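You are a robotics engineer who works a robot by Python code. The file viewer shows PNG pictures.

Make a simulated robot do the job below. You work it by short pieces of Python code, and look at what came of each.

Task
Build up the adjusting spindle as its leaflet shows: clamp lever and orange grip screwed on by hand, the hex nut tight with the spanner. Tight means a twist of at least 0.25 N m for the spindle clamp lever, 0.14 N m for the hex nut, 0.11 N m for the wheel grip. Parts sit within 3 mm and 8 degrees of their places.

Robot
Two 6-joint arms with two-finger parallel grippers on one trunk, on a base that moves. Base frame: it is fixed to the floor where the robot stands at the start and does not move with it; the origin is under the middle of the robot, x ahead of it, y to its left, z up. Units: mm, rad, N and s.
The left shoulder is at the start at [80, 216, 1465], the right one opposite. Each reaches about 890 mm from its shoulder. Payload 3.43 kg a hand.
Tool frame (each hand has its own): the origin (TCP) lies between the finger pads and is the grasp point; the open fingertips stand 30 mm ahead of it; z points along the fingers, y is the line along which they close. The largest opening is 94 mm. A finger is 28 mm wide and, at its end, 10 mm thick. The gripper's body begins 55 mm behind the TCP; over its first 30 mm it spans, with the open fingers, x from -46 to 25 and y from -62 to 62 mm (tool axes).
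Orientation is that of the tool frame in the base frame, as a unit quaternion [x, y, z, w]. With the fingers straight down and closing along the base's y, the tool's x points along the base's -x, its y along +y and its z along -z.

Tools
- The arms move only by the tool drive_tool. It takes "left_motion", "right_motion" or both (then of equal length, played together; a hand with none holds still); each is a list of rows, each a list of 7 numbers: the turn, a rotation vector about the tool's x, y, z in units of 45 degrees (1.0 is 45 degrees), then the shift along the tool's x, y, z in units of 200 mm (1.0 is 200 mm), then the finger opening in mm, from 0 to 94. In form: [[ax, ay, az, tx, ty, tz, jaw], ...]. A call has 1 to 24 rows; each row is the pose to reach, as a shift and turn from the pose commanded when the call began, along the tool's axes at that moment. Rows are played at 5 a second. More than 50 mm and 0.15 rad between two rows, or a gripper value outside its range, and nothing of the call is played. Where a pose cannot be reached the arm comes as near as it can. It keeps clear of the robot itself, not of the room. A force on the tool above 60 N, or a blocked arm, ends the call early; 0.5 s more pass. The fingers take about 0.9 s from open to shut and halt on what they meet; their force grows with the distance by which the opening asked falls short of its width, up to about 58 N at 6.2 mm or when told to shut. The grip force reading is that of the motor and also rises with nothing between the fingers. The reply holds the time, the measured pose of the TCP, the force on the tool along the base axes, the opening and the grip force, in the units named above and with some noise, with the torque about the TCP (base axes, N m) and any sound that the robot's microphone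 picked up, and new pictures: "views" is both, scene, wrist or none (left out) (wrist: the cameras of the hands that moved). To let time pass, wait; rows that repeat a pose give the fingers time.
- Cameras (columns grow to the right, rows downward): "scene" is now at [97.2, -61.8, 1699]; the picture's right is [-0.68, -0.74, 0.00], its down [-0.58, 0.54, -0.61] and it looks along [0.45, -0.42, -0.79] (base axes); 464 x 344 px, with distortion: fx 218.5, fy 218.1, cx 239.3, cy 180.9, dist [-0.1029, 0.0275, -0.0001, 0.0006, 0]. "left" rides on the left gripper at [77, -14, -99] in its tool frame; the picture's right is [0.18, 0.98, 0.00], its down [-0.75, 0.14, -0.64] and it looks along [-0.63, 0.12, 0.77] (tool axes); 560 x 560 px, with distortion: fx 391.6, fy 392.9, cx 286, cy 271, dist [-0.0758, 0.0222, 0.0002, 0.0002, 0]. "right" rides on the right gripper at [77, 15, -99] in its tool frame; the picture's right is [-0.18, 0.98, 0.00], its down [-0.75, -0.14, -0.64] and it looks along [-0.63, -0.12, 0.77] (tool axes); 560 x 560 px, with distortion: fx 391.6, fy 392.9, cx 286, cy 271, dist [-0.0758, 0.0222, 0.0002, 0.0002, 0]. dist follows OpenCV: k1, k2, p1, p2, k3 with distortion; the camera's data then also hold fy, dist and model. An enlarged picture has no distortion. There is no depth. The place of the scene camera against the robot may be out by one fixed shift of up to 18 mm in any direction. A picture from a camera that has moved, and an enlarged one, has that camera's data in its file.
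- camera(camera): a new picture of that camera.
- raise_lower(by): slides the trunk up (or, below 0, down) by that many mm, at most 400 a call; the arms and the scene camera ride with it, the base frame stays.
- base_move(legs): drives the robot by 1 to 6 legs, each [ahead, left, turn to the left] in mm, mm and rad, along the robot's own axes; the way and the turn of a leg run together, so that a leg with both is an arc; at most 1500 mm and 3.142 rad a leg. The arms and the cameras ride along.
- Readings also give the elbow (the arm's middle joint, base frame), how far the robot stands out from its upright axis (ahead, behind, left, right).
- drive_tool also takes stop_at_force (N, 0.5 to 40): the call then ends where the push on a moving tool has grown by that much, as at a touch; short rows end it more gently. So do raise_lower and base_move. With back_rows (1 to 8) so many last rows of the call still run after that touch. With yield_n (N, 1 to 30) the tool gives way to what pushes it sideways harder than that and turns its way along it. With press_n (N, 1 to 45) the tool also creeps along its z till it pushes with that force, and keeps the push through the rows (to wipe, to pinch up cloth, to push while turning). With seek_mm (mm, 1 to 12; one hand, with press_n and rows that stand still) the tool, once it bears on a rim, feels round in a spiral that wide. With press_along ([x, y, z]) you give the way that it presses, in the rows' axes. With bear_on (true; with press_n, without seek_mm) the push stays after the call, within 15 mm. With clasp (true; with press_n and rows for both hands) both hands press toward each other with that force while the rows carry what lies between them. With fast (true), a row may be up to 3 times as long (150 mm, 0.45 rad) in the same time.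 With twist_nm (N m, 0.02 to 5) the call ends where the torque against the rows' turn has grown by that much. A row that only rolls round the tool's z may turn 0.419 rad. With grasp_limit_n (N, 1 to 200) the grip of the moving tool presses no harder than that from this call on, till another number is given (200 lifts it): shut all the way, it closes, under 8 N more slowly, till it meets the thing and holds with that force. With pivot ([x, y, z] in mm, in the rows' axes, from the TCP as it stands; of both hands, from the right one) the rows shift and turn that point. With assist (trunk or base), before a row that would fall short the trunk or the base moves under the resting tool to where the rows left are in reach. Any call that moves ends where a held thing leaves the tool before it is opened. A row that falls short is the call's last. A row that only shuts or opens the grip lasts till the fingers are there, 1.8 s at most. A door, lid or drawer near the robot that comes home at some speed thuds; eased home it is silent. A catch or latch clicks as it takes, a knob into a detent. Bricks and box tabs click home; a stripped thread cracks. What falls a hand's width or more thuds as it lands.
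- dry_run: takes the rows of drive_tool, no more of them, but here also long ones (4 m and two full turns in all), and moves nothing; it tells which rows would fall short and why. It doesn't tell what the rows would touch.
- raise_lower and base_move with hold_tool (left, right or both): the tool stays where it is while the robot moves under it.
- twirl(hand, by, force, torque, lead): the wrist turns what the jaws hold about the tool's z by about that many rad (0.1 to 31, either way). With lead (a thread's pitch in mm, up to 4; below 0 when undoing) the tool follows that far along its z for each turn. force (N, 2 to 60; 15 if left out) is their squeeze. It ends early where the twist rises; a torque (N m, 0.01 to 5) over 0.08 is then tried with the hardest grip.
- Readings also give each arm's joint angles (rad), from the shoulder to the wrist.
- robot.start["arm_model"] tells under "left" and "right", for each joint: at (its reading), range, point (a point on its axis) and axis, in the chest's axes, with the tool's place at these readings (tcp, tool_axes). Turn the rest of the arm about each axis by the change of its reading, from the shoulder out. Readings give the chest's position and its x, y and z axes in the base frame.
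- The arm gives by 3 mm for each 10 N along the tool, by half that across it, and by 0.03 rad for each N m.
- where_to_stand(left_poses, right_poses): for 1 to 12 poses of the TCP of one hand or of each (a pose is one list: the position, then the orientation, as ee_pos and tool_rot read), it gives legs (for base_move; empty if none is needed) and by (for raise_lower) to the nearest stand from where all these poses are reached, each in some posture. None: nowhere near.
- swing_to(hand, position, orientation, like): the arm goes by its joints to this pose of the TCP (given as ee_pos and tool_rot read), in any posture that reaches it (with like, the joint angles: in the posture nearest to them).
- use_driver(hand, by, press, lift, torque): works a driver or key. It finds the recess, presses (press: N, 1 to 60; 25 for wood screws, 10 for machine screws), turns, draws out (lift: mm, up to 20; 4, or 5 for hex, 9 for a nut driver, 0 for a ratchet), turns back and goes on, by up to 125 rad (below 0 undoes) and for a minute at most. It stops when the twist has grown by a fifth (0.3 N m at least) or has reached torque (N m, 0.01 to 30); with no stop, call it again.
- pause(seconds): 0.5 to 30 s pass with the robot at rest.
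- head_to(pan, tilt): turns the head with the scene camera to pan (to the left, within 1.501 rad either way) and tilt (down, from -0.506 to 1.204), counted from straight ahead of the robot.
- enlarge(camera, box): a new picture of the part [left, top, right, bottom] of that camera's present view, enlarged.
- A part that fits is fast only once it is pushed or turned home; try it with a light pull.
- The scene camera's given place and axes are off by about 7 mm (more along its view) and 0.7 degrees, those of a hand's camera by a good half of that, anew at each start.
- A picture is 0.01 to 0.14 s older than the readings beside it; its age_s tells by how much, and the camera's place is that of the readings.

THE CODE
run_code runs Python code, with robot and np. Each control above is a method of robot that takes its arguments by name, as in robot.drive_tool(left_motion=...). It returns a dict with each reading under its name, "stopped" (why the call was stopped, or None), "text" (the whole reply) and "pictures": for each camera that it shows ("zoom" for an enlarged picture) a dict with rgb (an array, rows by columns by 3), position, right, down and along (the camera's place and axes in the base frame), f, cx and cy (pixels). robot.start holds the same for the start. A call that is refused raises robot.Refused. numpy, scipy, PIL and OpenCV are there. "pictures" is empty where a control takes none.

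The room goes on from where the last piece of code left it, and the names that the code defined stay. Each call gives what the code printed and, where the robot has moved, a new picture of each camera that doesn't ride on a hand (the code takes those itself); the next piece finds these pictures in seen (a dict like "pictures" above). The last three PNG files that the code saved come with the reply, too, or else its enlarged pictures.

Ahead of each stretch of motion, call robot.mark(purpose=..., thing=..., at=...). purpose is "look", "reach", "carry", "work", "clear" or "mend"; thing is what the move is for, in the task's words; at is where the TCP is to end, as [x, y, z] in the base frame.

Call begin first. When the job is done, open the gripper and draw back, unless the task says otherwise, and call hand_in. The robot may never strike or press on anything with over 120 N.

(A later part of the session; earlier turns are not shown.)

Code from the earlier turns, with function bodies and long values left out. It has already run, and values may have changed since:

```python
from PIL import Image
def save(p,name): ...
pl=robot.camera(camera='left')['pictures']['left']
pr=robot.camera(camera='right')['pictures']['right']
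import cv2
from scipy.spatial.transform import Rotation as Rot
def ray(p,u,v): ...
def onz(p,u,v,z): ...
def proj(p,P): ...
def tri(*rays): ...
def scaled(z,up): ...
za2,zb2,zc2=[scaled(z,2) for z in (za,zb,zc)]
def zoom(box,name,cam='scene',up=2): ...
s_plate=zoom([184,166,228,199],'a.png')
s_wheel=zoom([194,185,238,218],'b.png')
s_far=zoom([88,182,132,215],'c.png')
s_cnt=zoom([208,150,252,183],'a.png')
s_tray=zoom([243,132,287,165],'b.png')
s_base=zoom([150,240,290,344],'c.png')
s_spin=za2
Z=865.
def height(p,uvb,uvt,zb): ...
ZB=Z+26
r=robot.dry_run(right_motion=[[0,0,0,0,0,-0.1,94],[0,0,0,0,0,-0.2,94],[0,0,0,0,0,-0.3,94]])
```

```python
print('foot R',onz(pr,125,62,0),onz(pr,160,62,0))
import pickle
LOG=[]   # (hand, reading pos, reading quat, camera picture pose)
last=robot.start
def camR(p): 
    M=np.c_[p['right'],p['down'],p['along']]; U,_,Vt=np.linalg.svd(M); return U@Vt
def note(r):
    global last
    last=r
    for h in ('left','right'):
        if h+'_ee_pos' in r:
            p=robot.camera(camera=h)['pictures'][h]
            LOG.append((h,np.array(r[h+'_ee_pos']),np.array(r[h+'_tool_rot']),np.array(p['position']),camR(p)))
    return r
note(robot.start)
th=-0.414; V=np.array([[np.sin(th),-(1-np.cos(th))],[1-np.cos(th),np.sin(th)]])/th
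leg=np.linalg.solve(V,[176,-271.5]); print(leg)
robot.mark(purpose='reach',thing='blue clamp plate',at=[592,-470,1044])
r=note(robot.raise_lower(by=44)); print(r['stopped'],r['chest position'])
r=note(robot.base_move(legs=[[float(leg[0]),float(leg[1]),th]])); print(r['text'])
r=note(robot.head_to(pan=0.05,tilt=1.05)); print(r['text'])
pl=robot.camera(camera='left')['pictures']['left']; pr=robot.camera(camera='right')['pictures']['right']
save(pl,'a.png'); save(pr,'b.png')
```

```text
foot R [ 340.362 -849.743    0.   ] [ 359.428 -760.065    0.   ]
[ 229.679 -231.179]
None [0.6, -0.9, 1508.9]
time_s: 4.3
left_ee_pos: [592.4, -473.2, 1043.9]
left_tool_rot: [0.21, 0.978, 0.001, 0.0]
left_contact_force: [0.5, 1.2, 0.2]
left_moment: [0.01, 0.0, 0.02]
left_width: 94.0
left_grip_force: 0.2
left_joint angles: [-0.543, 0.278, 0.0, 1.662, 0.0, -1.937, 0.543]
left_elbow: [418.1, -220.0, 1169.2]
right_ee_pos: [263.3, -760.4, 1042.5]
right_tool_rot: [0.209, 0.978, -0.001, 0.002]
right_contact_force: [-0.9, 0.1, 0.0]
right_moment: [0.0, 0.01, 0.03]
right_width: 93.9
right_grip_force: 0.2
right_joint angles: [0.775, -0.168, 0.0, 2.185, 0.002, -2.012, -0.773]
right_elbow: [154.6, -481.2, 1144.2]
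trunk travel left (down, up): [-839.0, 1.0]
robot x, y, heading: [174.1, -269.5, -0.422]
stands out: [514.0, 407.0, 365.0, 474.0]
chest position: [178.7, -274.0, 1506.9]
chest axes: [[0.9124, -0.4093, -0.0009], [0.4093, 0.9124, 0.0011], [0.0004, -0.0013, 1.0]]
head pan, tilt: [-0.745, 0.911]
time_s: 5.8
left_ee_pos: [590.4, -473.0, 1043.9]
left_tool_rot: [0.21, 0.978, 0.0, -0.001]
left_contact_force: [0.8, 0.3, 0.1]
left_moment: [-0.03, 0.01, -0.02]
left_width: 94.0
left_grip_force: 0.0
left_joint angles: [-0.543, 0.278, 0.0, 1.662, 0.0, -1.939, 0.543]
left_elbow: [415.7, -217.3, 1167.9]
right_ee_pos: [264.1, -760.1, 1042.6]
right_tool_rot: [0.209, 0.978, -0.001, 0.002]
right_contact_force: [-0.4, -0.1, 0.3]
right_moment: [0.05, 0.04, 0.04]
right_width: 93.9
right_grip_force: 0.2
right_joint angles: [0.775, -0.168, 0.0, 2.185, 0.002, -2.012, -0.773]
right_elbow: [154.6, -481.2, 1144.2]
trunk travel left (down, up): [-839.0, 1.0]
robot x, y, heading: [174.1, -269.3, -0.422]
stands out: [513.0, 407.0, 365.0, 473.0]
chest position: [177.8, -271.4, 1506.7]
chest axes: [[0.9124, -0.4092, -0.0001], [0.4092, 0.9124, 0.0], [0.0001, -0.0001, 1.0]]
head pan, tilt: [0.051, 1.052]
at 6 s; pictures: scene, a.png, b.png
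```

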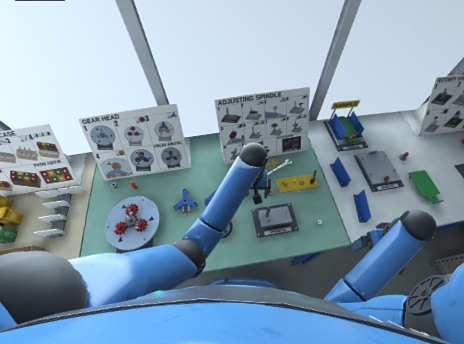

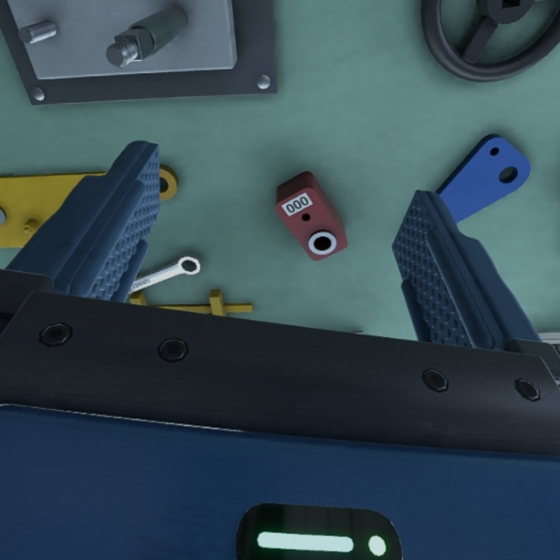

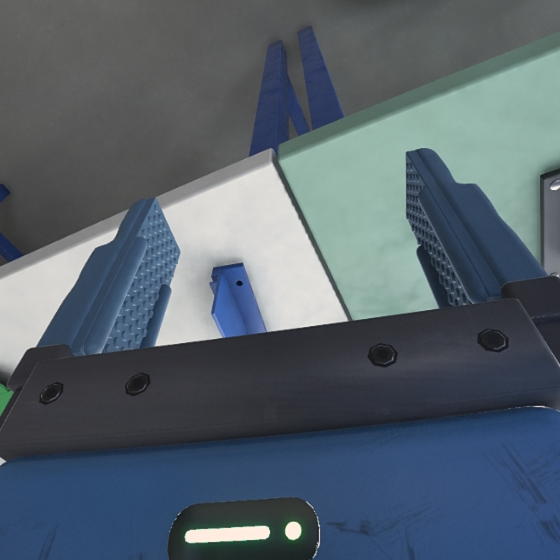

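```python
for h,P,q,C,Rc in LOG:
    R=Rot.from_quat(q).as_matrix(); print(h,R.T@(C-P),Rot.from_matrix(R.T@Rc).as_rotvec(),C)
L1a=zoom([0,0,200,200],'a.png',cam='left'); L1b=zoom([250,150,380,280],'b.png',cam='left'); L1c=zoom([380,120,550,290],'c.png',cam='left')
print(L1a['position'],L1a['along'],L1a['f'],L1a['cx'],L1a['cy'])
L1=pl
```

```text
left [  78.567  -16.457 -101.9  ] [-0.582 -0.48   1.322] [ 382.3  -30.2 1101.7]
right [ 77.005  14.703 -98.838] [-0.504 -0.61   1.678] [ 201.2 -396.4 1097.3]
left [ 76.768 -16.154 -99.9  ] [-0.58  -0.479  1.324] [ 383.8  -28.9 1143.5]
right [ 77.505  14.302 -98.94 ] [-0.504 -0.609  1.678] [ 202.5 -396.2 1140.5]
left [ 79.257 -15.073 -98.596] [-0.58  -0.481  1.324] [ 513.9 -454.6 1142.5]
right [ 76.221  13.227 -98.346] [-0.503 -0.609  1.677] [ 198.8 -716.9 1140.5]
left [ 78.342 -13.291 -98.641] [-0.581 -0.483  1.324] [ 513.7 -453.  1142.7]
right [ 78.191  14.205 -99.055] [-0.504 -0.61   1.676] [ 198.2 -714.9 1141.3]
[ 513.7 -453.  1142.7] [ 0.624 -0.151 -0.767] 2019.0 1566.3 1483.3
at 6 s; pictures: a.png, b.png, c.png
```

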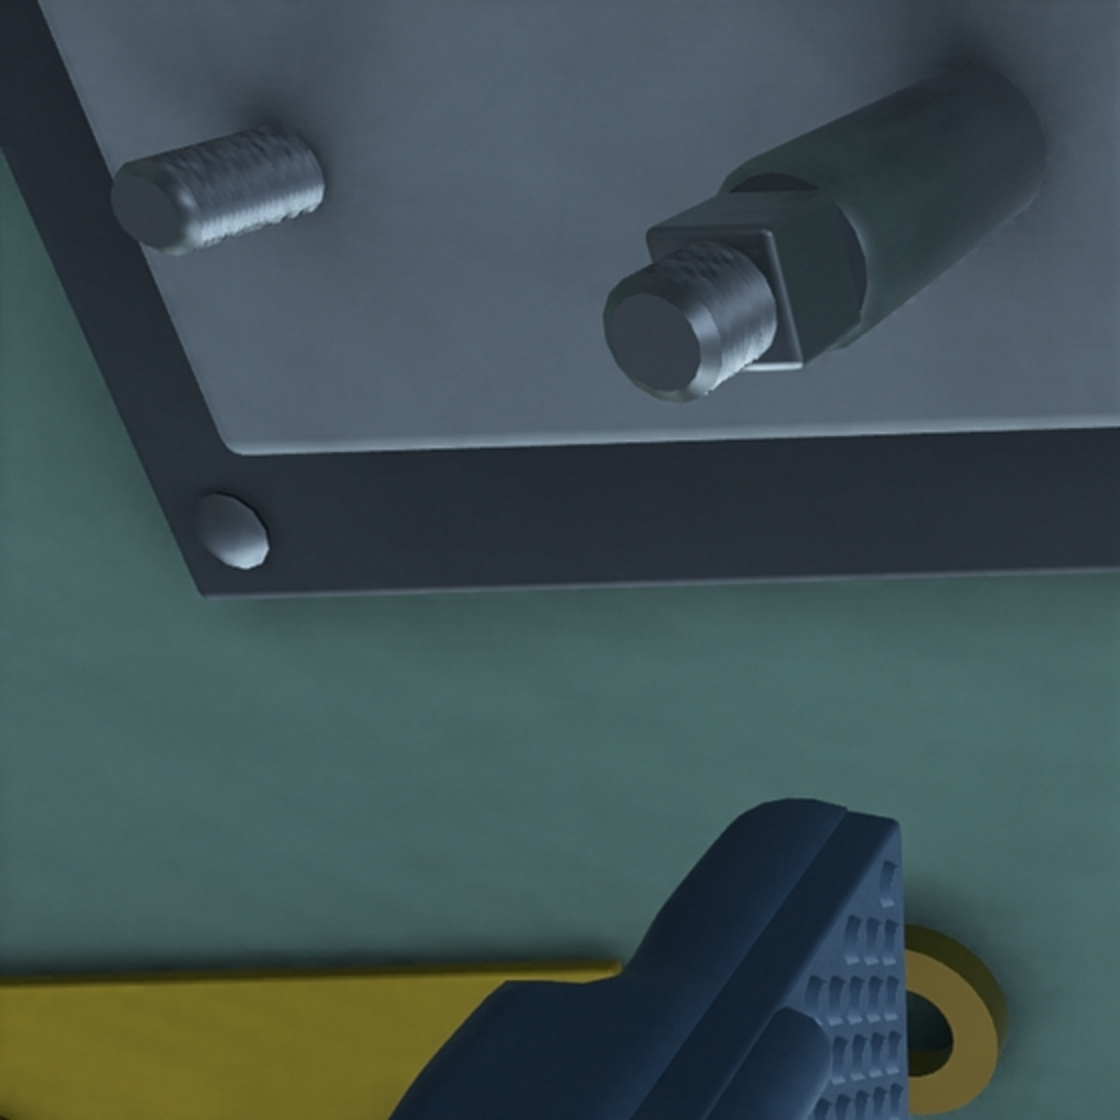

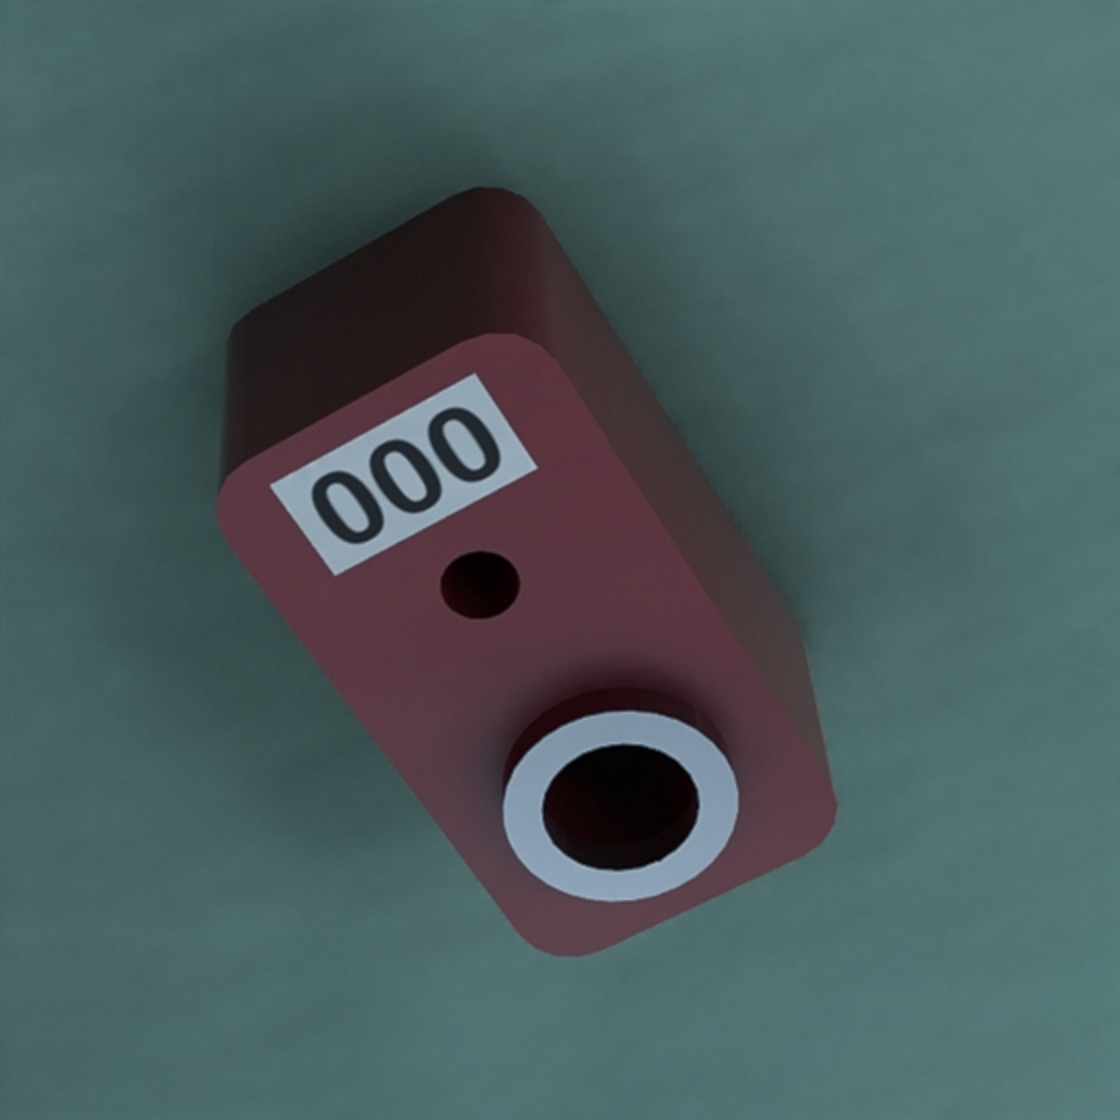

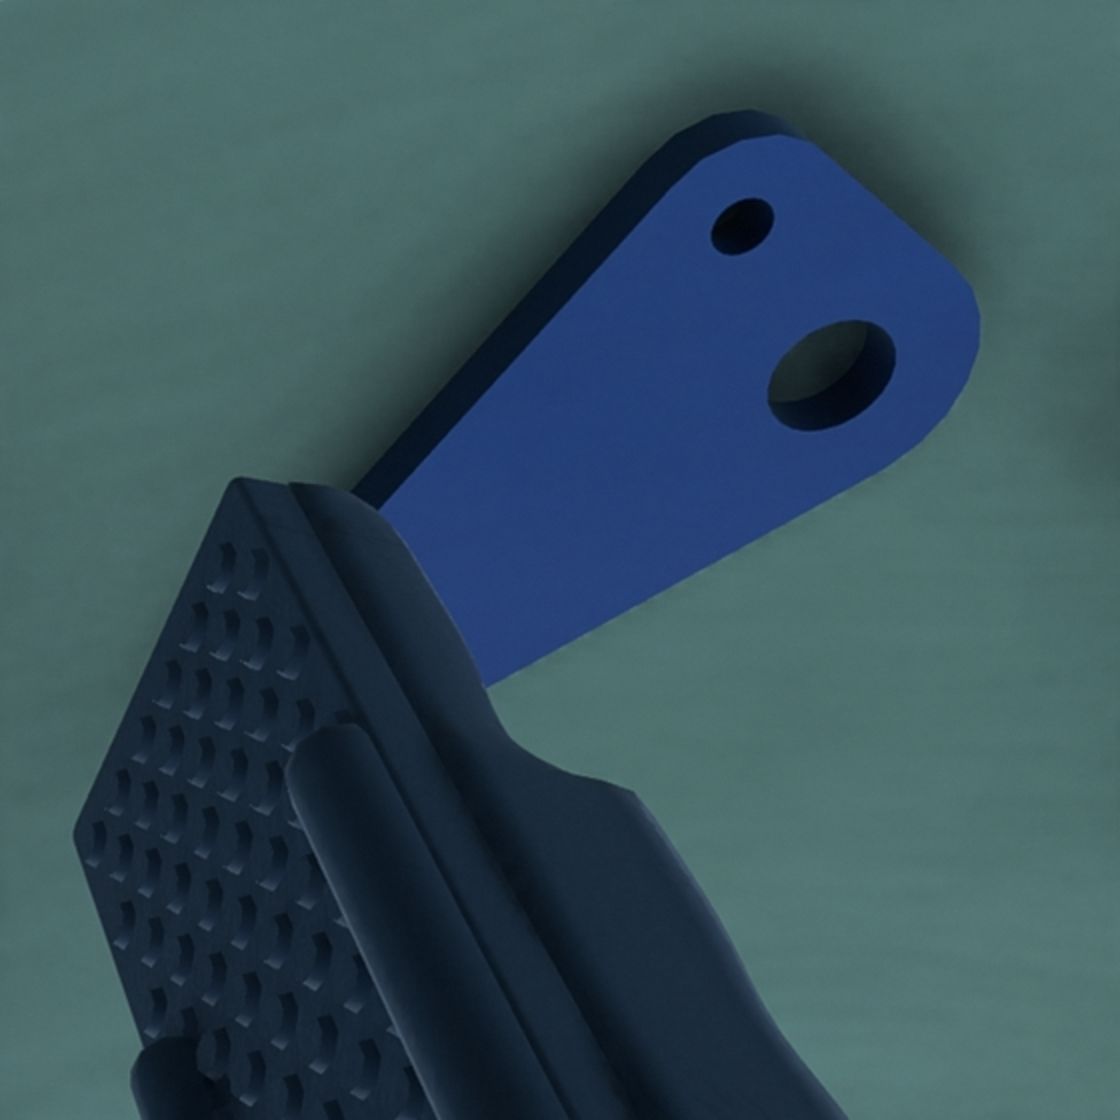

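```python
S2a=zoom([246,198,302,240],'a.png'); S2b=zoom([266,150,330,198],'b.png'); S2c=zoom([102,168,146,201],'c.png')
S2=robot.camera(camera='scene')['pictures']['scene']; print(S2['position'],S2['along'])
L1d=zoom([400,0,560,160],None,cam='left'); L1e=zoom([140,0,300,160],None,cam='left'); L1f=zoom([100,130,270,300],None,cam='left')
```

```text
[ 278.1 -311.8 1730.3] [ 0.462 -0.18  -0.869]
at 6 s; pictures: a.png, b.png, c.png
```

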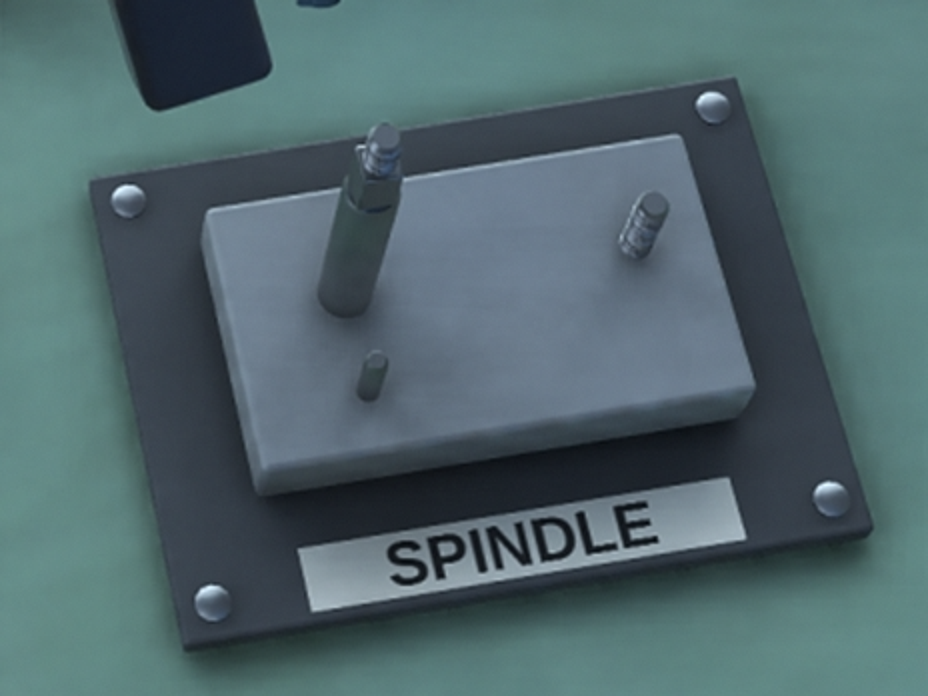

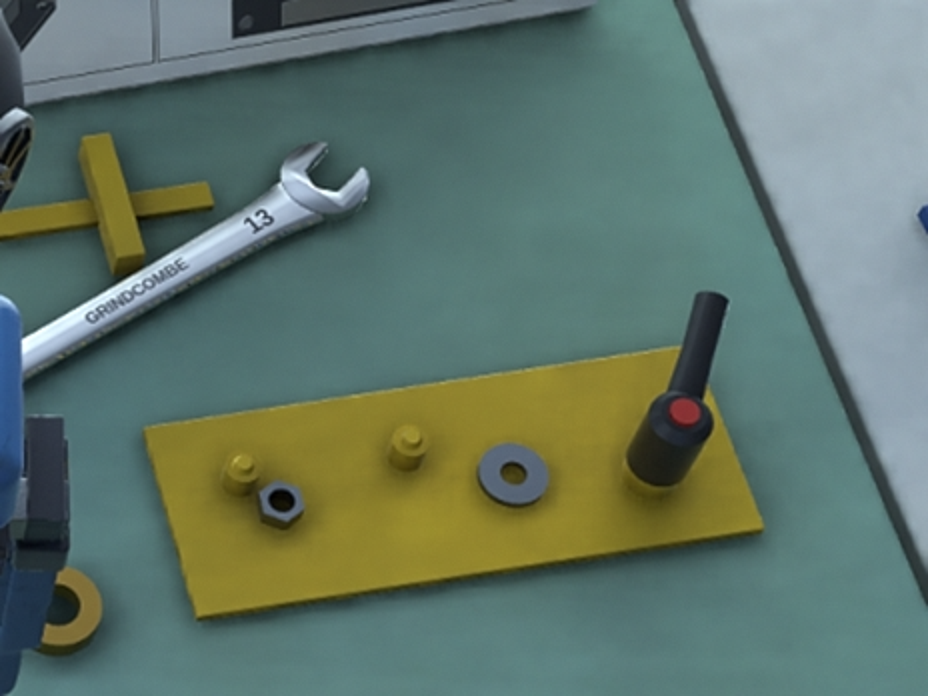

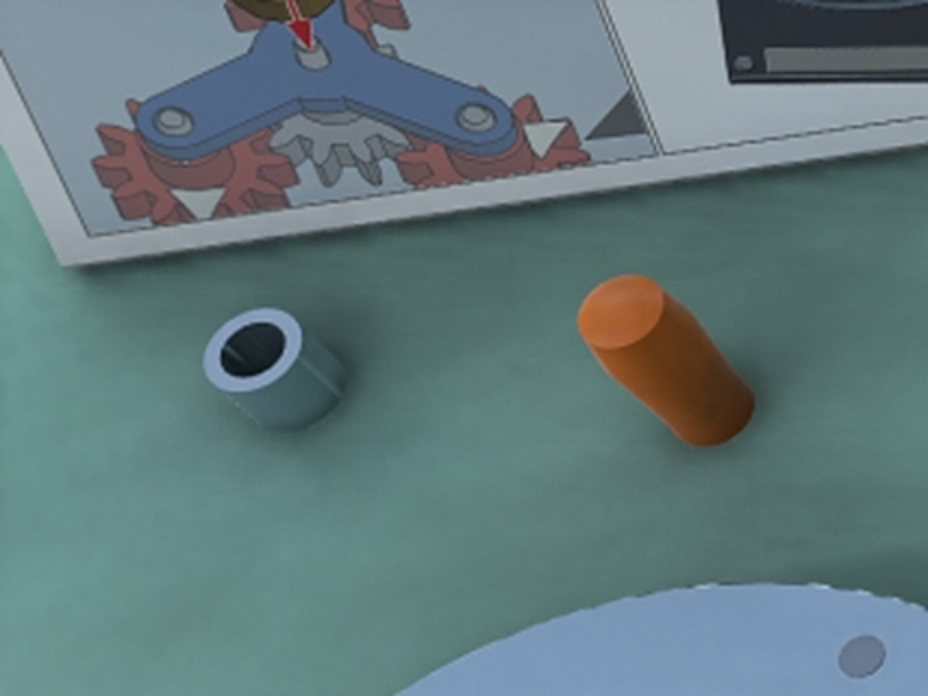

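```python
def side(ps_,name):
    ims=[Image.fromarray(p['rgb']) if isinstance(p,dict) else Image.fromarray(p) for p in ps_]
    W=sum(i.width for i in ims);H=max(i.height for i in ims); o=Image.new('RGB',(W,H));x=0
    for i in ims: o.paste(i,(x,0)); x+=i.width
    o.save(name)
def bright(a,g=0.6): return (255*(np.asarray(a)/255.)**g).astype('uint8')
FL0=zoom([60,130,220,290],None,'left',1.5); FL1=zoom([350,175,510,335],None,'left',1.5)
FR0=zoom([70,185,230,345],None,'right',1.5); FR1=zoom([360,135,520,295],None,'right',1.5)
side([bright(FL0['rgb']),bright(FL1['rgb'])],'a.png'); side([bright(FR0['rgb']),bright(FR1['rgb'])],'b.png')
```

```text
at 6 s; pictures: a.png, b.png
```

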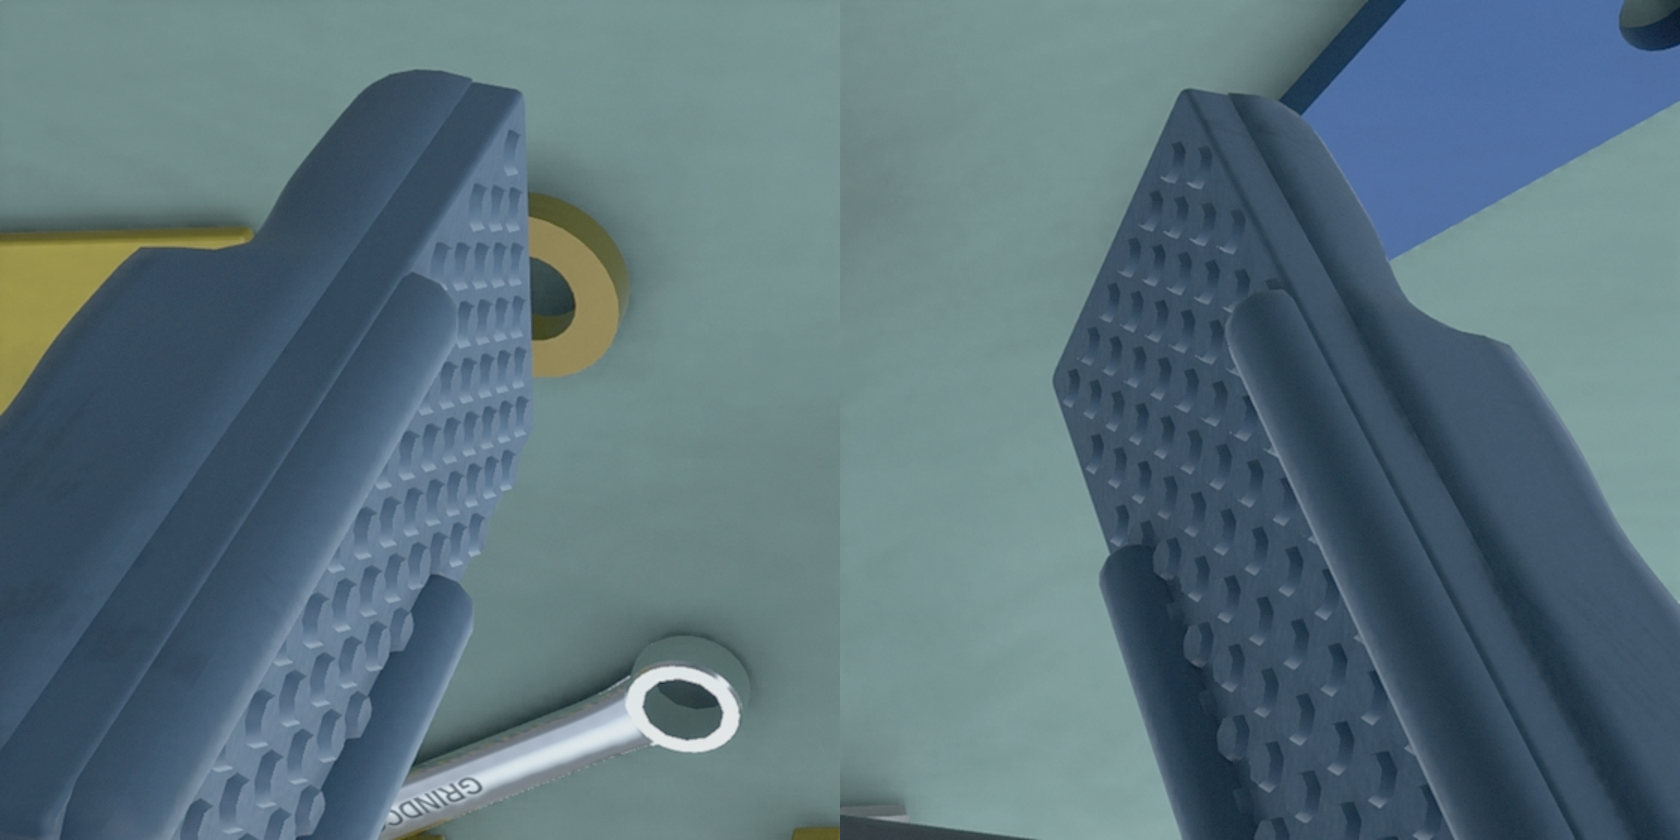

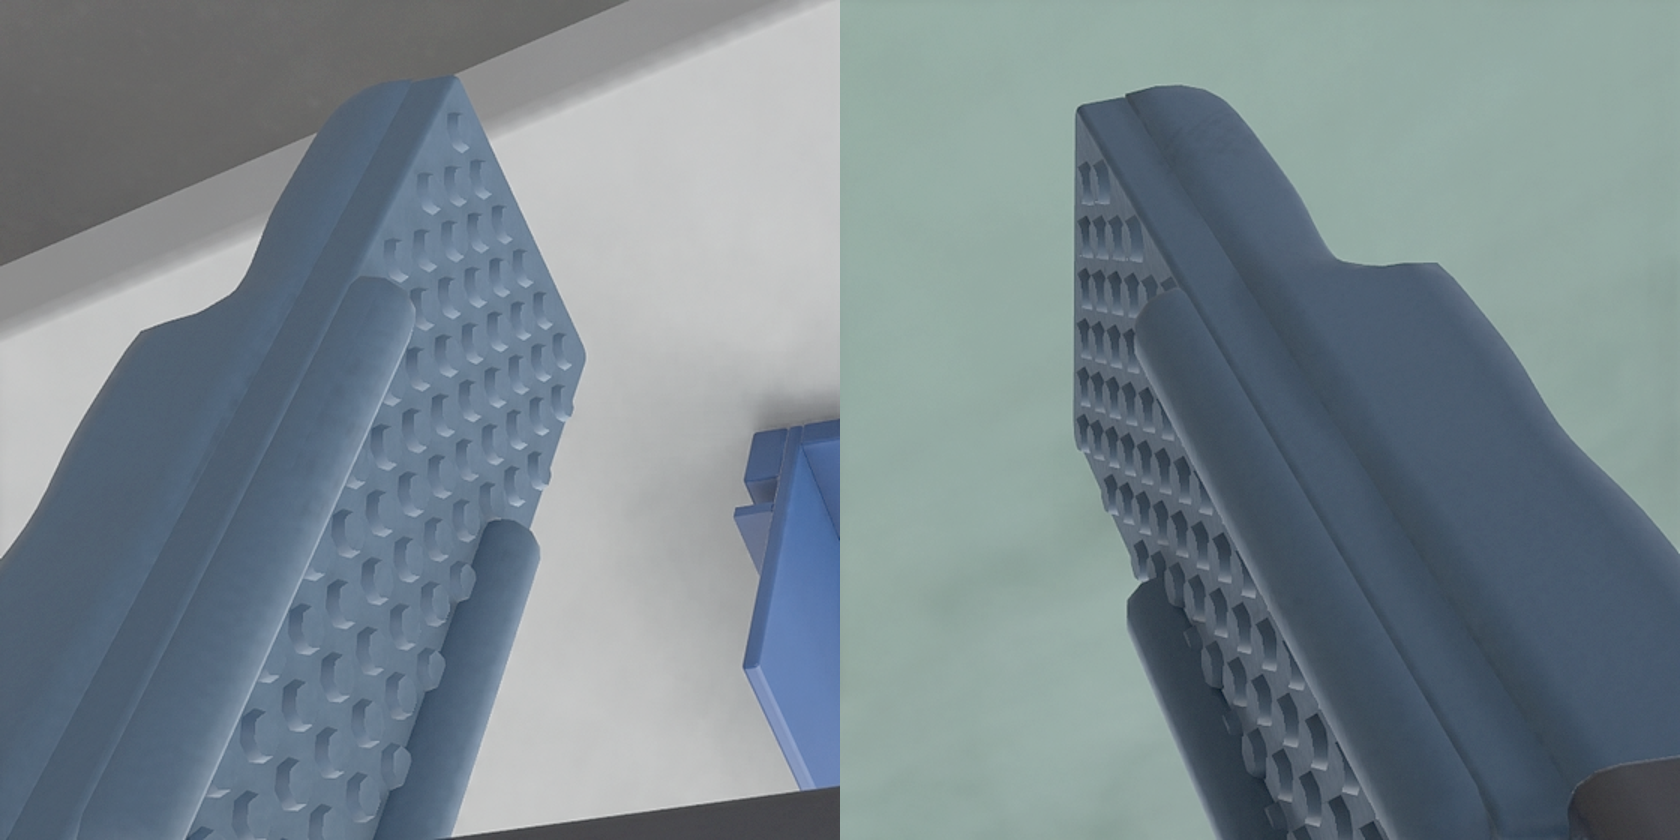

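```python
from scipy.optimize import least_squares
MN={}
for h in ('left','right'):
    ts=[];rs=[]
    for hh,P,q,C,Rc in LOG:
        if hh==h:
            R=Rot.from_quat(q).as_matrix(); ts.append(R.T@(C-P)); rs.append(R.T@Rc)
    MN[h]=(np.mean(ts,0),Rot.from_matrix(np.array(rs)).mean().as_matrix()); print(h,MN[h])
MN['left']=(np.array([77.2,-14.4,-99.]),MN['left'][1]); MN['right']=(np.array([77.2,14.6,-99.]),MN['right'][1])
def withpose(p,C,Rc):
    q=dict(p); q['position']=np.array(C,float); q['right'],q['down'],q['along']=Rc[:,0],Rc[:,1],Rc[:,2]; return q
FO={'left':[(FL0,(524,91),(1,-1)),(FL0,(533,428),(-1,-1)),(FL1,(1184-840,87),(1,1)),(FL1,(1051-840,380),(-1,1))],
    'right':[(FR0,(457,73),(1,-1)),(FR0,(588,354),(-1,-1)),(FR1,(1076-840,106),(1,1)),(FR1,(1073-840,435),(-1,1))]}
for h in FO:
    for p,uv,s in FO[h]:
        print(h,s,onz(withpose(p,*MN[h]),*uv,30))
```

```text
left (array([ 78.234, -15.244, -99.759]), array([[ 0.186, -0.753, -0.631],
       [ 0.983,  0.142,  0.12 ],
       [-0.001, -0.642,  0.767]]))
right (array([ 77.23 ,  14.109, -98.795]), array([[-0.185, -0.754, -0.63 ],
       [ 0.983, -0.142, -0.12 ],
       [ 0.001, -0.641,  0.767]]))
left (1, -1) [ 18.501 -47.498  30.   ]
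left (-1, -1) [ -8.048 -47.403  30.   ]
left (1, 1) [18.59  45.911 30.   ]
left (-1, 1) [-8.132 45.823 30.   ]
right (1, -1) [ 15.672 -46.76   30.   ]
right (-1, -1) [-10.516 -46.492  30.   ]
right (1, 1) [16.324 45.137 30.   ]
right (-1, 1) [-10.293  45.171  30.   ]
at 6 s; pictures: none, as the robot has not moved
```

```python
def Rdown(yaw):  # yaw = direction of tool x in the base frame (deg)
    c,s=np.cos(np.radians(yaw)),np.sin(np.radians(yaw)); return np.array([[c,s,0],[s,-c,0],[0,0,-1.]])
def yawof(R): return np.degrees(np.arctan2(R[1,0],R[0,0]))
def pose(h):
    e=[x for x in LOG if x[0]==h][-1]
    R1=Rot.from_quat(e[2]).as_matrix(); R2=e[4]@MN[h][1].T
    R=Rot.from_matrix(np.array([R1,R2])).mean().as_matrix()
    return (e[1]+e[3]-R2@MN[h][0])/2,R
JAW={'left':94.,'right':94.}
def blend(pts,rad=35):
    pts=[np.array(p,float) for p in pts]; out=[pts[0]]
    for i in range(1,len(pts)-1):
        a,b,c=pts[i-1],pts[i],pts[i+1]; la,lc=np.linalg.norm(a-b),np.linalg.norm(c-b)
        ra=min(rad,la*.5); rc=min(rad,lc*.5); p0=b+(a-b)/la*ra; p2=b+(c-b)/lc*rc
        out+=[(1-t)**2*p0+2*t*(1-t)*b+t*t*p2 for t in np.linspace(0,1,12)]
    out.append(pts[-1]); out=np.array(out); s=np.r_[0,np.cumsum(np.linalg.norm(np.diff(out,axis=0),axis=1))+1e-9*np.arange(1,len(out))]
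    return (lambda u: np.array([np.interp(u*s[-1],s,out[:,k]) for k in range(3)])),s[-1]
def ease(t,a=0.22):
    v=1/(1-a)
    return v*t*t/(2*a) if t<a else (1-v*(1-t)**2/(2*a) if t>1-a else v*(t-a/2))
def plan(h,pts,dyaw=0,Rend=None,jaw=None,step=38,rot=(0,1),jw=(0,0.7),rad=35,level=True,n=None,start=None):
    """rows through base-frame points; dyaw (deg) about the base z; ends with the tool upright unless Rend"""
    P0,R0=start or pose(h); f,L=blend([P0]+list(pts),rad); j0=JAW[h]; j1=j0 if jaw is None else jaw
    Rz=lambda a:Rot.from_rotvec([0,0,np.radians(a)]).as_matrix()
    Re=Rend if Rend is not None else (Rdown(yawof(R0)+dyaw) if level else Rz(dyaw)@R0)
    res=Rot.from_matrix((Rz(dyaw)@R0).T@Re).as_rotvec()
    for N in ([n] if n else range(2,80)):
        rows=[];Pp,Rp=P0,R0;ok=True;prev=np.zeros(3)
        for i in range(1,N+1):
            u=ease(i/N); P=f(u); w=float(np.clip((u-rot[0])/(rot[1]-rot[0]),0,1))
            R=Rz(dyaw*w)@R0@Rot.from_rotvec(res*w).as_matrix()
            if np.linalg.norm(P-Pp)>step or Rot.from_matrix(Rp.T@R).magnitude()>0.146: ok=False
            rv=Rot.from_matrix(R0.T@R).as_rotvec(); m=np.linalg.norm(rv)
            if m>1e-6:
                alt=rv*(1-2*np.pi/m)
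                if np.linalg.norm(alt-prev)<np.linalg.norm(rv-prev): rv=alt
            prev=rv; Pp,Rp=P,R
            rows.append([*(rv/(np.pi/4)),*(R0.T@(P-P0)/200),j0+(j1-j0)*float(np.clip((u-jw[0])/(jw[1]-jw[0]),0,1))])
        if ok or n: return [[float(x) for x in r] for r in rows]
def show(r,h):
    P,R=pose(h)
    print('t',r['time_s'],'stop:',r['stopped'],'| P',np.array(r[h+'_ee_pos']),P.round(1),'yaw %.2f'%yawof(R),'zax',R[:2,2],'F',r[h+'_contact_force'],'M',r[h+'_moment'],'w',r[h+'_width'],'g',r[h+'_grip_force'],'q',r[h+'_joint angles'],'chest',r['chest position'])
    known=set(robot.start.keys())
    for k in r:
        if k not in known: print('  ',k,':',r[k])
def play(h,rows,**kw):
    for i in range(0,1):
        r=note(robot.drive_tool(**{h+'_motion':rows},**kw))
    JAW[h]=rows[-1][6]; show(r,h); return r
def dry(h,rows): t=robot.dry_run(**{h+'_motion':rows})['text']; print(len(rows),'rows:',t); return t.startswith('every')
def go(h,pts,kw={},**k):
    rows=plan(h,pts,**k)
    if not dry(h,rows): raise RuntimeError('short')
    return play(h,rows,**kw)
def rel(h,d,**k):
    d=np.atleast_2d(np.array(d,float)); return go(h,[pose(h)[0]+x for x in d],**k)
e1=[onz(s_plate,*uv,873) for uv in [(201,417),(363,174)]]; e2=[onz(s_plate,*uv,873) for uv in [(424,462),(455,190)]]
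ang=lambda v:np.degrees(np.arctan2(v[1],v[0]))
print(e1,e2,ang(e1[0]-e1[1]),ang(e2[0]-e2[1]))
print(tri(ray(s_spin,391,98),ray(S2a,385,137)),tri(ray(s_spin,364,603),ray(S2a,213,603)),tri(ray(s_far,261,387),ray(S2c,253,350)),tri(ray(s_tray,522,396),ray(S2b,513,474)))
print(tri(ray(s_plate,268,435),ray(L1c,832,376)),tri(ray(s_cnt,237,321),ray(L1b,621,807)),tri(ray(s_spin,391,98),ray(L1a,653,343)))
```

```text
[array([ 693.778, -316.5  ,  873.   ]), array([ 726.393, -385.741,  873.   ])] [array([ 649.741, -345.858,  873.   ]), array([ 707.892, -398.667,  873.   ])] 115.22222382296778 137.75601105347312
(array([ 530.798, -531.564,  985.875]), [2.156296456380947, 2.156296456380837]) (array([ 475.569, -474.608,  863.677]), [1.800342710400933, 1.8003427104009793]) (array([929.392,  61.516, 867.495]), [1.3765148804321639, 1.376514880432102]) (array([ 624.959, -757.065,  861.464]), [2.3483725787796814, 2.3483725787796224])
(array([ 675.478, -322.556,  879.692]), [0.603890278874723, 0.6038902788746289]) (array([ 679.157, -466.305,  916.663]), [0.31435421004492886, 0.31435421004515746]) (array([ 524.741, -522.111,  994.099]), [4.715299635870856, 4.715299635871107])
at 6 s; pictures: none, as the robot has not moved
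```

```python
from scipy.ndimage import map_coordinates, gaussian_filter
from PIL import ImageDraw
def _img(p,sig=1.2):
    k='_g%g'%sig
    if k not in p: p[k]=gaussian_filter(np.sqrt(np.asarray(p['rgb'],np.float32)+2),(sig,sig,0))
    return p[k]
def _edges(p,A,B,n=41):
    im=_img(p); t=np.linspace(0,1,n); pts=A[:,None,:]+(B-A)[:,None,:]*t[None,:,None]
    uv=proj(p,pts.reshape(-1,3)); H,W=im.shape[:2]
    ok=((uv[:,0]>1)&(uv[:,0]<W-2)&(uv[:,1]>1)&(uv[:,1]<H-2)).reshape(len(A),n).all(1)
    pr_=np.stack([map_coordinates(im[...,c],[uv[:,1],uv[:,0]],order=1,mode='nearest') for c in range(3)],-1).reshape(len(A),n,3)
    g=gaussian_filter(np.linalg.norm(np.gradient(pr_,axis=1),axis=2),(0,1.0)); i=np.clip(g.argmax(1),1,n-2); j=np.arange(len(A))
    a,b,c=g[j,i-1],g[j,i],g[j,i+1]; off=np.clip(0.5*(a-c)/(a-2*b+c-1e-9),-1,1)
    ok&=(i>1)&(i<n-2)
    return (A+(B-A)*((i+off)/(n-1))[:,None])[ok]
DRAW={}
def circ(p,c,r,z=None,win=None,arc=(0,360),fixr=False):
    """fit a level circle; c = pixel (with z) or 3D point"""
    c=onz(p,*c,z) if len(c)==2 else np.array(c,float); win=win or max(.5,.2*r); r0=r
    a=np.radians(np.linspace(*arc,90,endpoint=False)); d=np.c_[np.cos(a),np.sin(a),0*a]
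    for w in (win,win*.7,win*.4):
        E=_edges(p,c+d*(r-w),c+d*(r+w))
        s=least_squares(lambda x:np.r_[np.linalg.norm(E[:,:2]-x[:2],axis=1)-(r0 if fixr else x[2]),1e-4*(x[2]-r0)],[c[0],c[1],r],loss='cauchy',f_scale=w*.2); c=np.r_[s.x[:2],c[2]]; r=s.x[2]
    a=np.radians(np.arange(0,360,6)); DRAW.setdefault(id(p['rgb']),[]).extend(proj(p,np.r_[c+r*np.c_[np.cos(a),np.sin(a),0*a],[c]]).tolist())
    return c,r,float(np.median(np.abs(s.fun)))
def line(p,a,b,z=None,win=1.0):
    A=onz(p,*a,z) if len(a)==2 else np.array(a,float); B=onz(p,*b,z) if len(b)==2 else np.array(b,float)
    for w in (win,win*.5):
        d=(B-A)/np.linalg.norm(B-A); n=np.array([-d[1],d[0],0]); Q=A+(B-A)*np.linspace(0,1,40)[:,None]
        E=_edges(p,Q-n*w,Q+n*w); s_,o=(E-A)@d/np.linalg.norm(B-A),(E-A)@n
        x=least_squares(lambda x:x[0]*(1-s_)+x[1]*s_-o,[0,0],loss='cauchy',f_scale=w*.2).x; A,B=A+n*x[0],B+n*x[1]
    DRAW.setdefault(id(p['rgb']),[]).extend(proj(p,A+(B-A)*np.linspace(0,1,25)[:,None]).tolist())
    return A,B
def drawn(p,g=0.7,extra=None):
    im=Image.fromarray(bright(p['rgb'],g)); dr=ImageDraw.Draw(im)
    for u,v in DRAW.pop(id(p['rgb']),[]): dr.ellipse([u-1,v-1,u+1,v+1],fill=(255,40,40))
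    if extra is not None:
        for u,v in np.atleast_2d(proj(p,extra)): dr.ellipse([u-1.2,v-1.2,u+1.2,v+1.2],fill=(255,255,0))
    return np.array(im)
OBS=[]; RAD=[]; FOBS=[]; LM={}; CAL={c:np.zeros(6) for c in ('left','right','scene')}; VW={}; RR={}; CONS=[]
def vkey(p): return tuple(np.round(np.r_[p['position'],p['along']],4))
def nrm(p,uv):
    o,d=ray(p,*uv); d=camR(p).T@d; return d/np.linalg.norm(d)
def obs(cam,p,name,uv,sig=1.0,rad=None):
    k=vkey(p)
    if k not in VW: VW[k]=dict(cam=cam,C=np.array(p['position'],float),R=camR(p),x=np.zeros(6))
    OBS[:]=[o for o in OBS if not(o[0]==k and o[1]==name)]
    OBS.append((k,name,nrm(p,uv),max(sig/p['f'],2.5e-4),rad))
def obsc(cam,p,name,c,r,z=None,userad=True,**k):
    c,r,e=circ(p,c,r,z,**k); LM.setdefault(name,c); RR.setdefault(name,r)
    obs(cam,p,name,proj(p,c),0.6,r/(p['position'][2]-c[2]) if (cam!='scene' and userad) else None); print('  ',name,c,'r %.2f e %.3f'%(r,e))
def obsp(cam,p,name,uv,z,sig=1.5): LM.setdefault(name,onz(p,*uv,z)); obs(cam,p,name,uv,sig)
for h in FO:
    for p,uv,s in FO[h]: FOBS.append((h,nrm(p,uv),s,94.0 if h=='left' else 93.9,1.5/p['f']))
FP=np.array([13.6,0.6])
rv2m=lambda v:cv2.Rodrigues(np.array(v,float))[0]
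def vpose(v,cal,x): 
    C=v['C']+v['R']@cal[:3]+x[:3]; return C,rv2m(x[3:])@v['R']@rv2m(cal[3:])
def BA(verbose=True):
    global FP
    cams=list(CAL); ks=list(VW); ns=list(LM); rs=list(RR)
    x0=np.r_[np.concatenate([CAL[c] for c in cams]),FP,np.concatenate([VW[k]['x'] for k in ks]),np.concatenate([LM[n] for n in ns]),[RR[n] for n in rs]]
    o1=20;o2=o1+6*len(ks);o3=o2+3*len(ns); ki={k:i for i,k in enumerate(ks)}; ni={n:i for i,n in enumerate(ns)}; ri={n:i for i,n in enumerate(rs)}
    ov=np.array([ki[o[0]] for o in OBS]); on=np.array([ni[o[1]] for o in OBS]); od=np.array([o[2] for o in OBS]); osg=np.array([o[3] for o in OBS])
    rj=np.array([j for j,o in enumerate(OBS) if o[4]],int); rr=np.array([ri[OBS[j][1]] for j in rj],int); rq=np.array([OBS[j][4] for j in rj])
    vc=np.array([cams.index(VW[k]['cam']) for k in ks]); C0=np.array([VW[k]['C'] for k in ks]); R0=np.array([VW[k]['R'] for k in ks])
    vs=np.array([[3,3,1.5,.003,.003,.003] if VW[k]['cam']=='scene' else [.8,.8,.6,.0012,.0012,.0015] for k in ks])
    cs=np.array([[2.5,2.5,3.5,.005,.005,.005]]*2+[[10,10,10,.01,.01,.01]])
    def f(x):
        cal=x[:18].reshape(3,6); fp=x[18:20]; vx=x[o1:o2].reshape(-1,6); P=x[o2:o3].reshape(-1,3); r_=x[o3:]
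        Rm=Rot.from_rotvec(cal[:,3:].copy()).as_matrix()
        C=C0+np.einsum('nij,nj->ni',R0,cal[vc,:3])+vx[:,:3]; R=Rot.from_rotvec(vx[:,3:].copy()).as_matrix()@R0@Rm[vc]
        d=np.einsum('nji,nj->ni',R[ov],P[on]-C[ov]); d/=np.linalg.norm(d,axis=1)[:,None]
        out=[((d-od)/osg[:,None]).ravel()]
        for h,dd,s,w,sg in FOBS:
            i=cams.index(h); t,Rn=MN[h]; e=(Rn@Rm[i]).T@(np.array([s[0]*fp[0],s[1]*(w/2+fp[1]),30])-t-Rn@cal[i,:3]); out.append((e/np.linalg.norm(e)-dd)/sg)
        out+=[(rq*(C[ov[rj],2]-P[on[rj],2])-r_[rr])/0.04,(cal/cs).ravel(),(vx/vs).ravel(),(fp-[13.7,.6])/[.4,.6],(x[o2:]-x0[o2:])/30]
        D={n:P[i] for n,i in ni.items()}
        for c in CONS: out.append(np.atleast_1d(c(D)))
        return np.concatenate(out)
    s=least_squares(f,x0,x_scale='jac',loss='soft_l1',f_scale=3); x=s.x
    cov=np.linalg.pinv(s.jac.T@s.jac,hermitian=True,rcond=1e-15); sd=np.sqrt(np.abs(np.diag(cov)))
    for i,c in enumerate(cams): CAL[c]=x[6*i:6*i+6]
    FP=x[18:20]
    for k,i in ki.items(): VW[k]['x']=x[o1+6*i:o1+6*i+6]
    for n,i in ni.items(): LM[n]=x[o2+3*i:o2+3*i+3]
    for n,i in ri.items(): RR[n]=x[o3+i]
    e=np.linalg.norm(s.fun[:3*len(OBS)].reshape(-1,3),axis=1); ef=np.linalg.norm(s.fun[3*len(OBS):3*len(OBS)+3*len(FOBS)].reshape(-1,3),axis=1)
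    print('cost %.1f n %d'%(s.cost,len(OBS)),'bad',[(ki[OBS[j][0]],OBS[j][1],round(e[j],1)) for j in np.where(e>3)[0]],'fing max %.1f'%ef.max(),'FP',FP)
    for i,h in enumerate(('left','right')): print(h,'mount',mount(h)[0],'rot',CAL[h][3:]*1000,'sd',sd[6*i:6*i+3],sd[6*i+3:6*i+6]*1000)
    for n,i in ni.items():
        if verbose is True or (verbose and n in verbose): print(' ',n,LM[n].round(2),'sd',sd[o2+3*i:o2+3*i+3].round(1),'r %.2f'%RR.get(n,0))
def mount(h): t,R=MN[h]; return t+R@CAL[h][:3],R@rv2m(CAL[h][3:])
def fix(cam,p):
    v=VW.get(vkey(p)) or dict(C=np.array(p['position']),R=camR(p),x=np.zeros(6))
    if cam=='scene' and vkey(p) not in VW: pass
    return withpose(p,*vpose(v,CAL[cam],v['x']))
def toolpose(h,p):
    q=fix(h,p); t,Rm=mount(h); R=camR(q)@Rm.T; return q['position']-R@t,R
# observations so far
for n,a,b,z in [('rivFL',(169,342),(128,201),872),('rivNL',(364,603),(213,603),872),('rivFR',(611,131),(712,107),872),('tip',(391,98),(385,137),989),('stud',(604,162),(653,204),919),('pin',(433,346),(377,359),911)]:
    obsp('scene',s_spin,n,a,z); obsp('scene',S2a,n,b,z)
obsp('scene',S2a,'rivNR',(831,498),872)
for n,a,b,z in [('washer',(522,396),(513,474),870),('nut',(273,494),(282,500),875),('lever',(690,242),(685,411),909),('trayFL',(81,473),(145,428),868),('trayNL',(228,645),(198,616),868),('trayNR',(820,375),(764,528),868)]:
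    obsp('scene',s_tray,n,a,z); obsp('scene',S2b,n,b,z)
for n,a,b,z in [('sleeve',(261,387),(253,350),885),('grip',(653,210),(621,311),912)]:
    obsp('scene',s_far,n,a,z); obsp('scene',S2c,n,b,z)
obsc('scene',s_plate,'pl_big',(268,435),6.9,873); obsc('scene',s_plate,'pl_pin',(372,463),3.3,873); obsc('scene',s_plate,'pl_stud',(403,191),4.4,873)
obsc('scene',s_cnt,'cn_big',(237,321),7,901); obsc('scene',s_cnt,'cn_pin',(331,372),3.3,898); obsc('scene',s_cnt,'ring',(797,298),6.8,873); obsp('scene',s_cnt,'sp_ring',(595,101),874)
obsc('left',L1c,'pl_big',(832,376),7,868); obsc('left',L1c,'pl_pin',(743,226),3.4,868)
obsc('left',L1b,'cn_big',(621,807),7,897); obsc('left',L1b,'cn_pin',(480,585),3.4,894)
obsc('left',L1a,'tip',(653,343),3,989); obsc('left',L1a,'stud',(146,207),3,919); obsp('left',L1a,'rivFR',(232,531),872,4); obsp('left',L1a,'trayFL_x',(620,970),868,3)
OBS[-1]=(OBS[-1][0],'trayNL',*OBS[-1][2:]); del LM['trayFL_x']
obsp('left',FL0,'sp_ring',(683,708),874,2)
print(proj(L1e,LM['rivFL']))
BA()
side([drawn(L1a)[:700],drawn(L1e)[:700]],'a.png'); side([drawn(L1d),drawn(L1c)],'b.png')
```

```text
pl_big [ 679.543 -324.613  873.   ] r 7.13 e 0.045
   pl_pin [ 657.307 -337.237  873.   ] r 3.17 e 0.054
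   pl_stud [ 715.755 -389.687  873.   ] r 4.19 e 0.056
   cn_big [ 691.329 -474.361  901.   ] r 6.93 e 0.074
   cn_pin [ 666.365 -482.043  898.   ] r 3.20 e 0.070
   ring [ 625.995 -593.727  873.   ] r 7.14 e 0.053
   pl_big [ 683.362 -316.665  868.   ] r 7.25 e 0.025
   pl_pin [ 660.976 -329.177  868.   ] r 3.40 e 0.020
   cn_big [ 693.231 -467.594  897.   ] r 7.00 e 0.024
   cn_pin [ 668.928 -475.438  894.   ] r 3.40 e 0.011
   tip [ 526.832 -519.616  989.   ] r 3.04 e 0.050
   stud [ 511.352 -590.485  919.   ] r 3.34 e 0.084
[756.752 608.39 ]
cost 11.5 n 45 bad [] fing max 1.1 FP [13.625  0.431]
left mount [  74.059  -13.022 -100.825] rot [-5.205 -5.717 -1.777] sd [0.641 0.655 1.386] [4.013 3.782 1.478]
right mount [  76.962   16.069 -103.032] rot [-1.552 -2.066  3.947] sd [0.721 0.712 1.427] [4.352 4.186 1.606]
  rivFL [ 579.81 -484.86  870.34] sd [1.7 1.5 3.8] r 0.00
  rivNL [ 475.73 -463.11  870.73] sd [1.6 1.3 3.9] r 0.00
  rivFR [ 547.72 -636.95  871.23] sd [1.5 2.3 3.6] r 0.00
  tip [ 530.73 -521.66  989.43] sd [1.1 1.4 2.8] r 3.07
  stud [ 515.15 -594.04  918.75] sd [1.2 1.8 2.9] r 3.37
  pin [ 506.38 -517.34  909.56] sd [1.4 1.5 3.5] r 0.00
  rivNR [ 444.31 -616.42  868.92] sd [ 5.7  9.8 27.9] r 0.00
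  washer [ 622.98 -739.75  867.78] sd [2.3 3.7 4.4] r 0.00
  nut [ 640.45 -666.48  870.24] sd [2.3 2.9 4. ] r 0.00
  lever [ 608.59 -781.73  904.07] sd [2.3 4.2 4.3] r 0.00
  trayFL [ 682.35 -639.66  865.31] sd [2.6 2.7 4.1] r 0.00
  trayNL [ 616.11 -626.38  863.24] sd [1.9 2.4 3.8] r 0.00
  trayNR [ 579.   -806.4   862.04] sd [2.2 4.5 4.7] r 0.00
  sleeve [924.34  68.78 881.22] sd [6.  5.3 5.5] r 0.00
  grip [882.89 -22.24 908.81] sd [5.2 4.5 4.8] r 0.00
  pl_big [ 689.47 -317.94  867.2 ] sd [2.2 1.7 3.1] r 7.32
  pl_pin [ 666.77 -330.59  867.39] sd [2.  1.6 3.1] r 3.43
  pl_stud [ 720.96 -380.63  873.5 ] sd [17.4  8.9 22.9] r 4.19
  cn_big [ 704.07 -470.42  890.58] sd [2.5 1.1 3.2] r 7.24
  cn_pin [ 679.4  -478.6   886.58] sd [2.2 1.1 3.2] r 3.53
  ring [ 631.9  -584.26  870.92] sd [14.5 14.  22.4] r 7.14
  sp_ring [ 721.14 -598.64  861.82] sd [6.4 4.8 8.5] r 0.00
at 6 s; pictures: none, as the robot has not moved
```

```python
Image.fromarray(drawn(L1e,extra=[LM['rivFL']])).save('a.png'); Image.fromarray(drawn(L1d)).save('b.png')
```

```text
at 6 s; pictures: a.png, b.png
```

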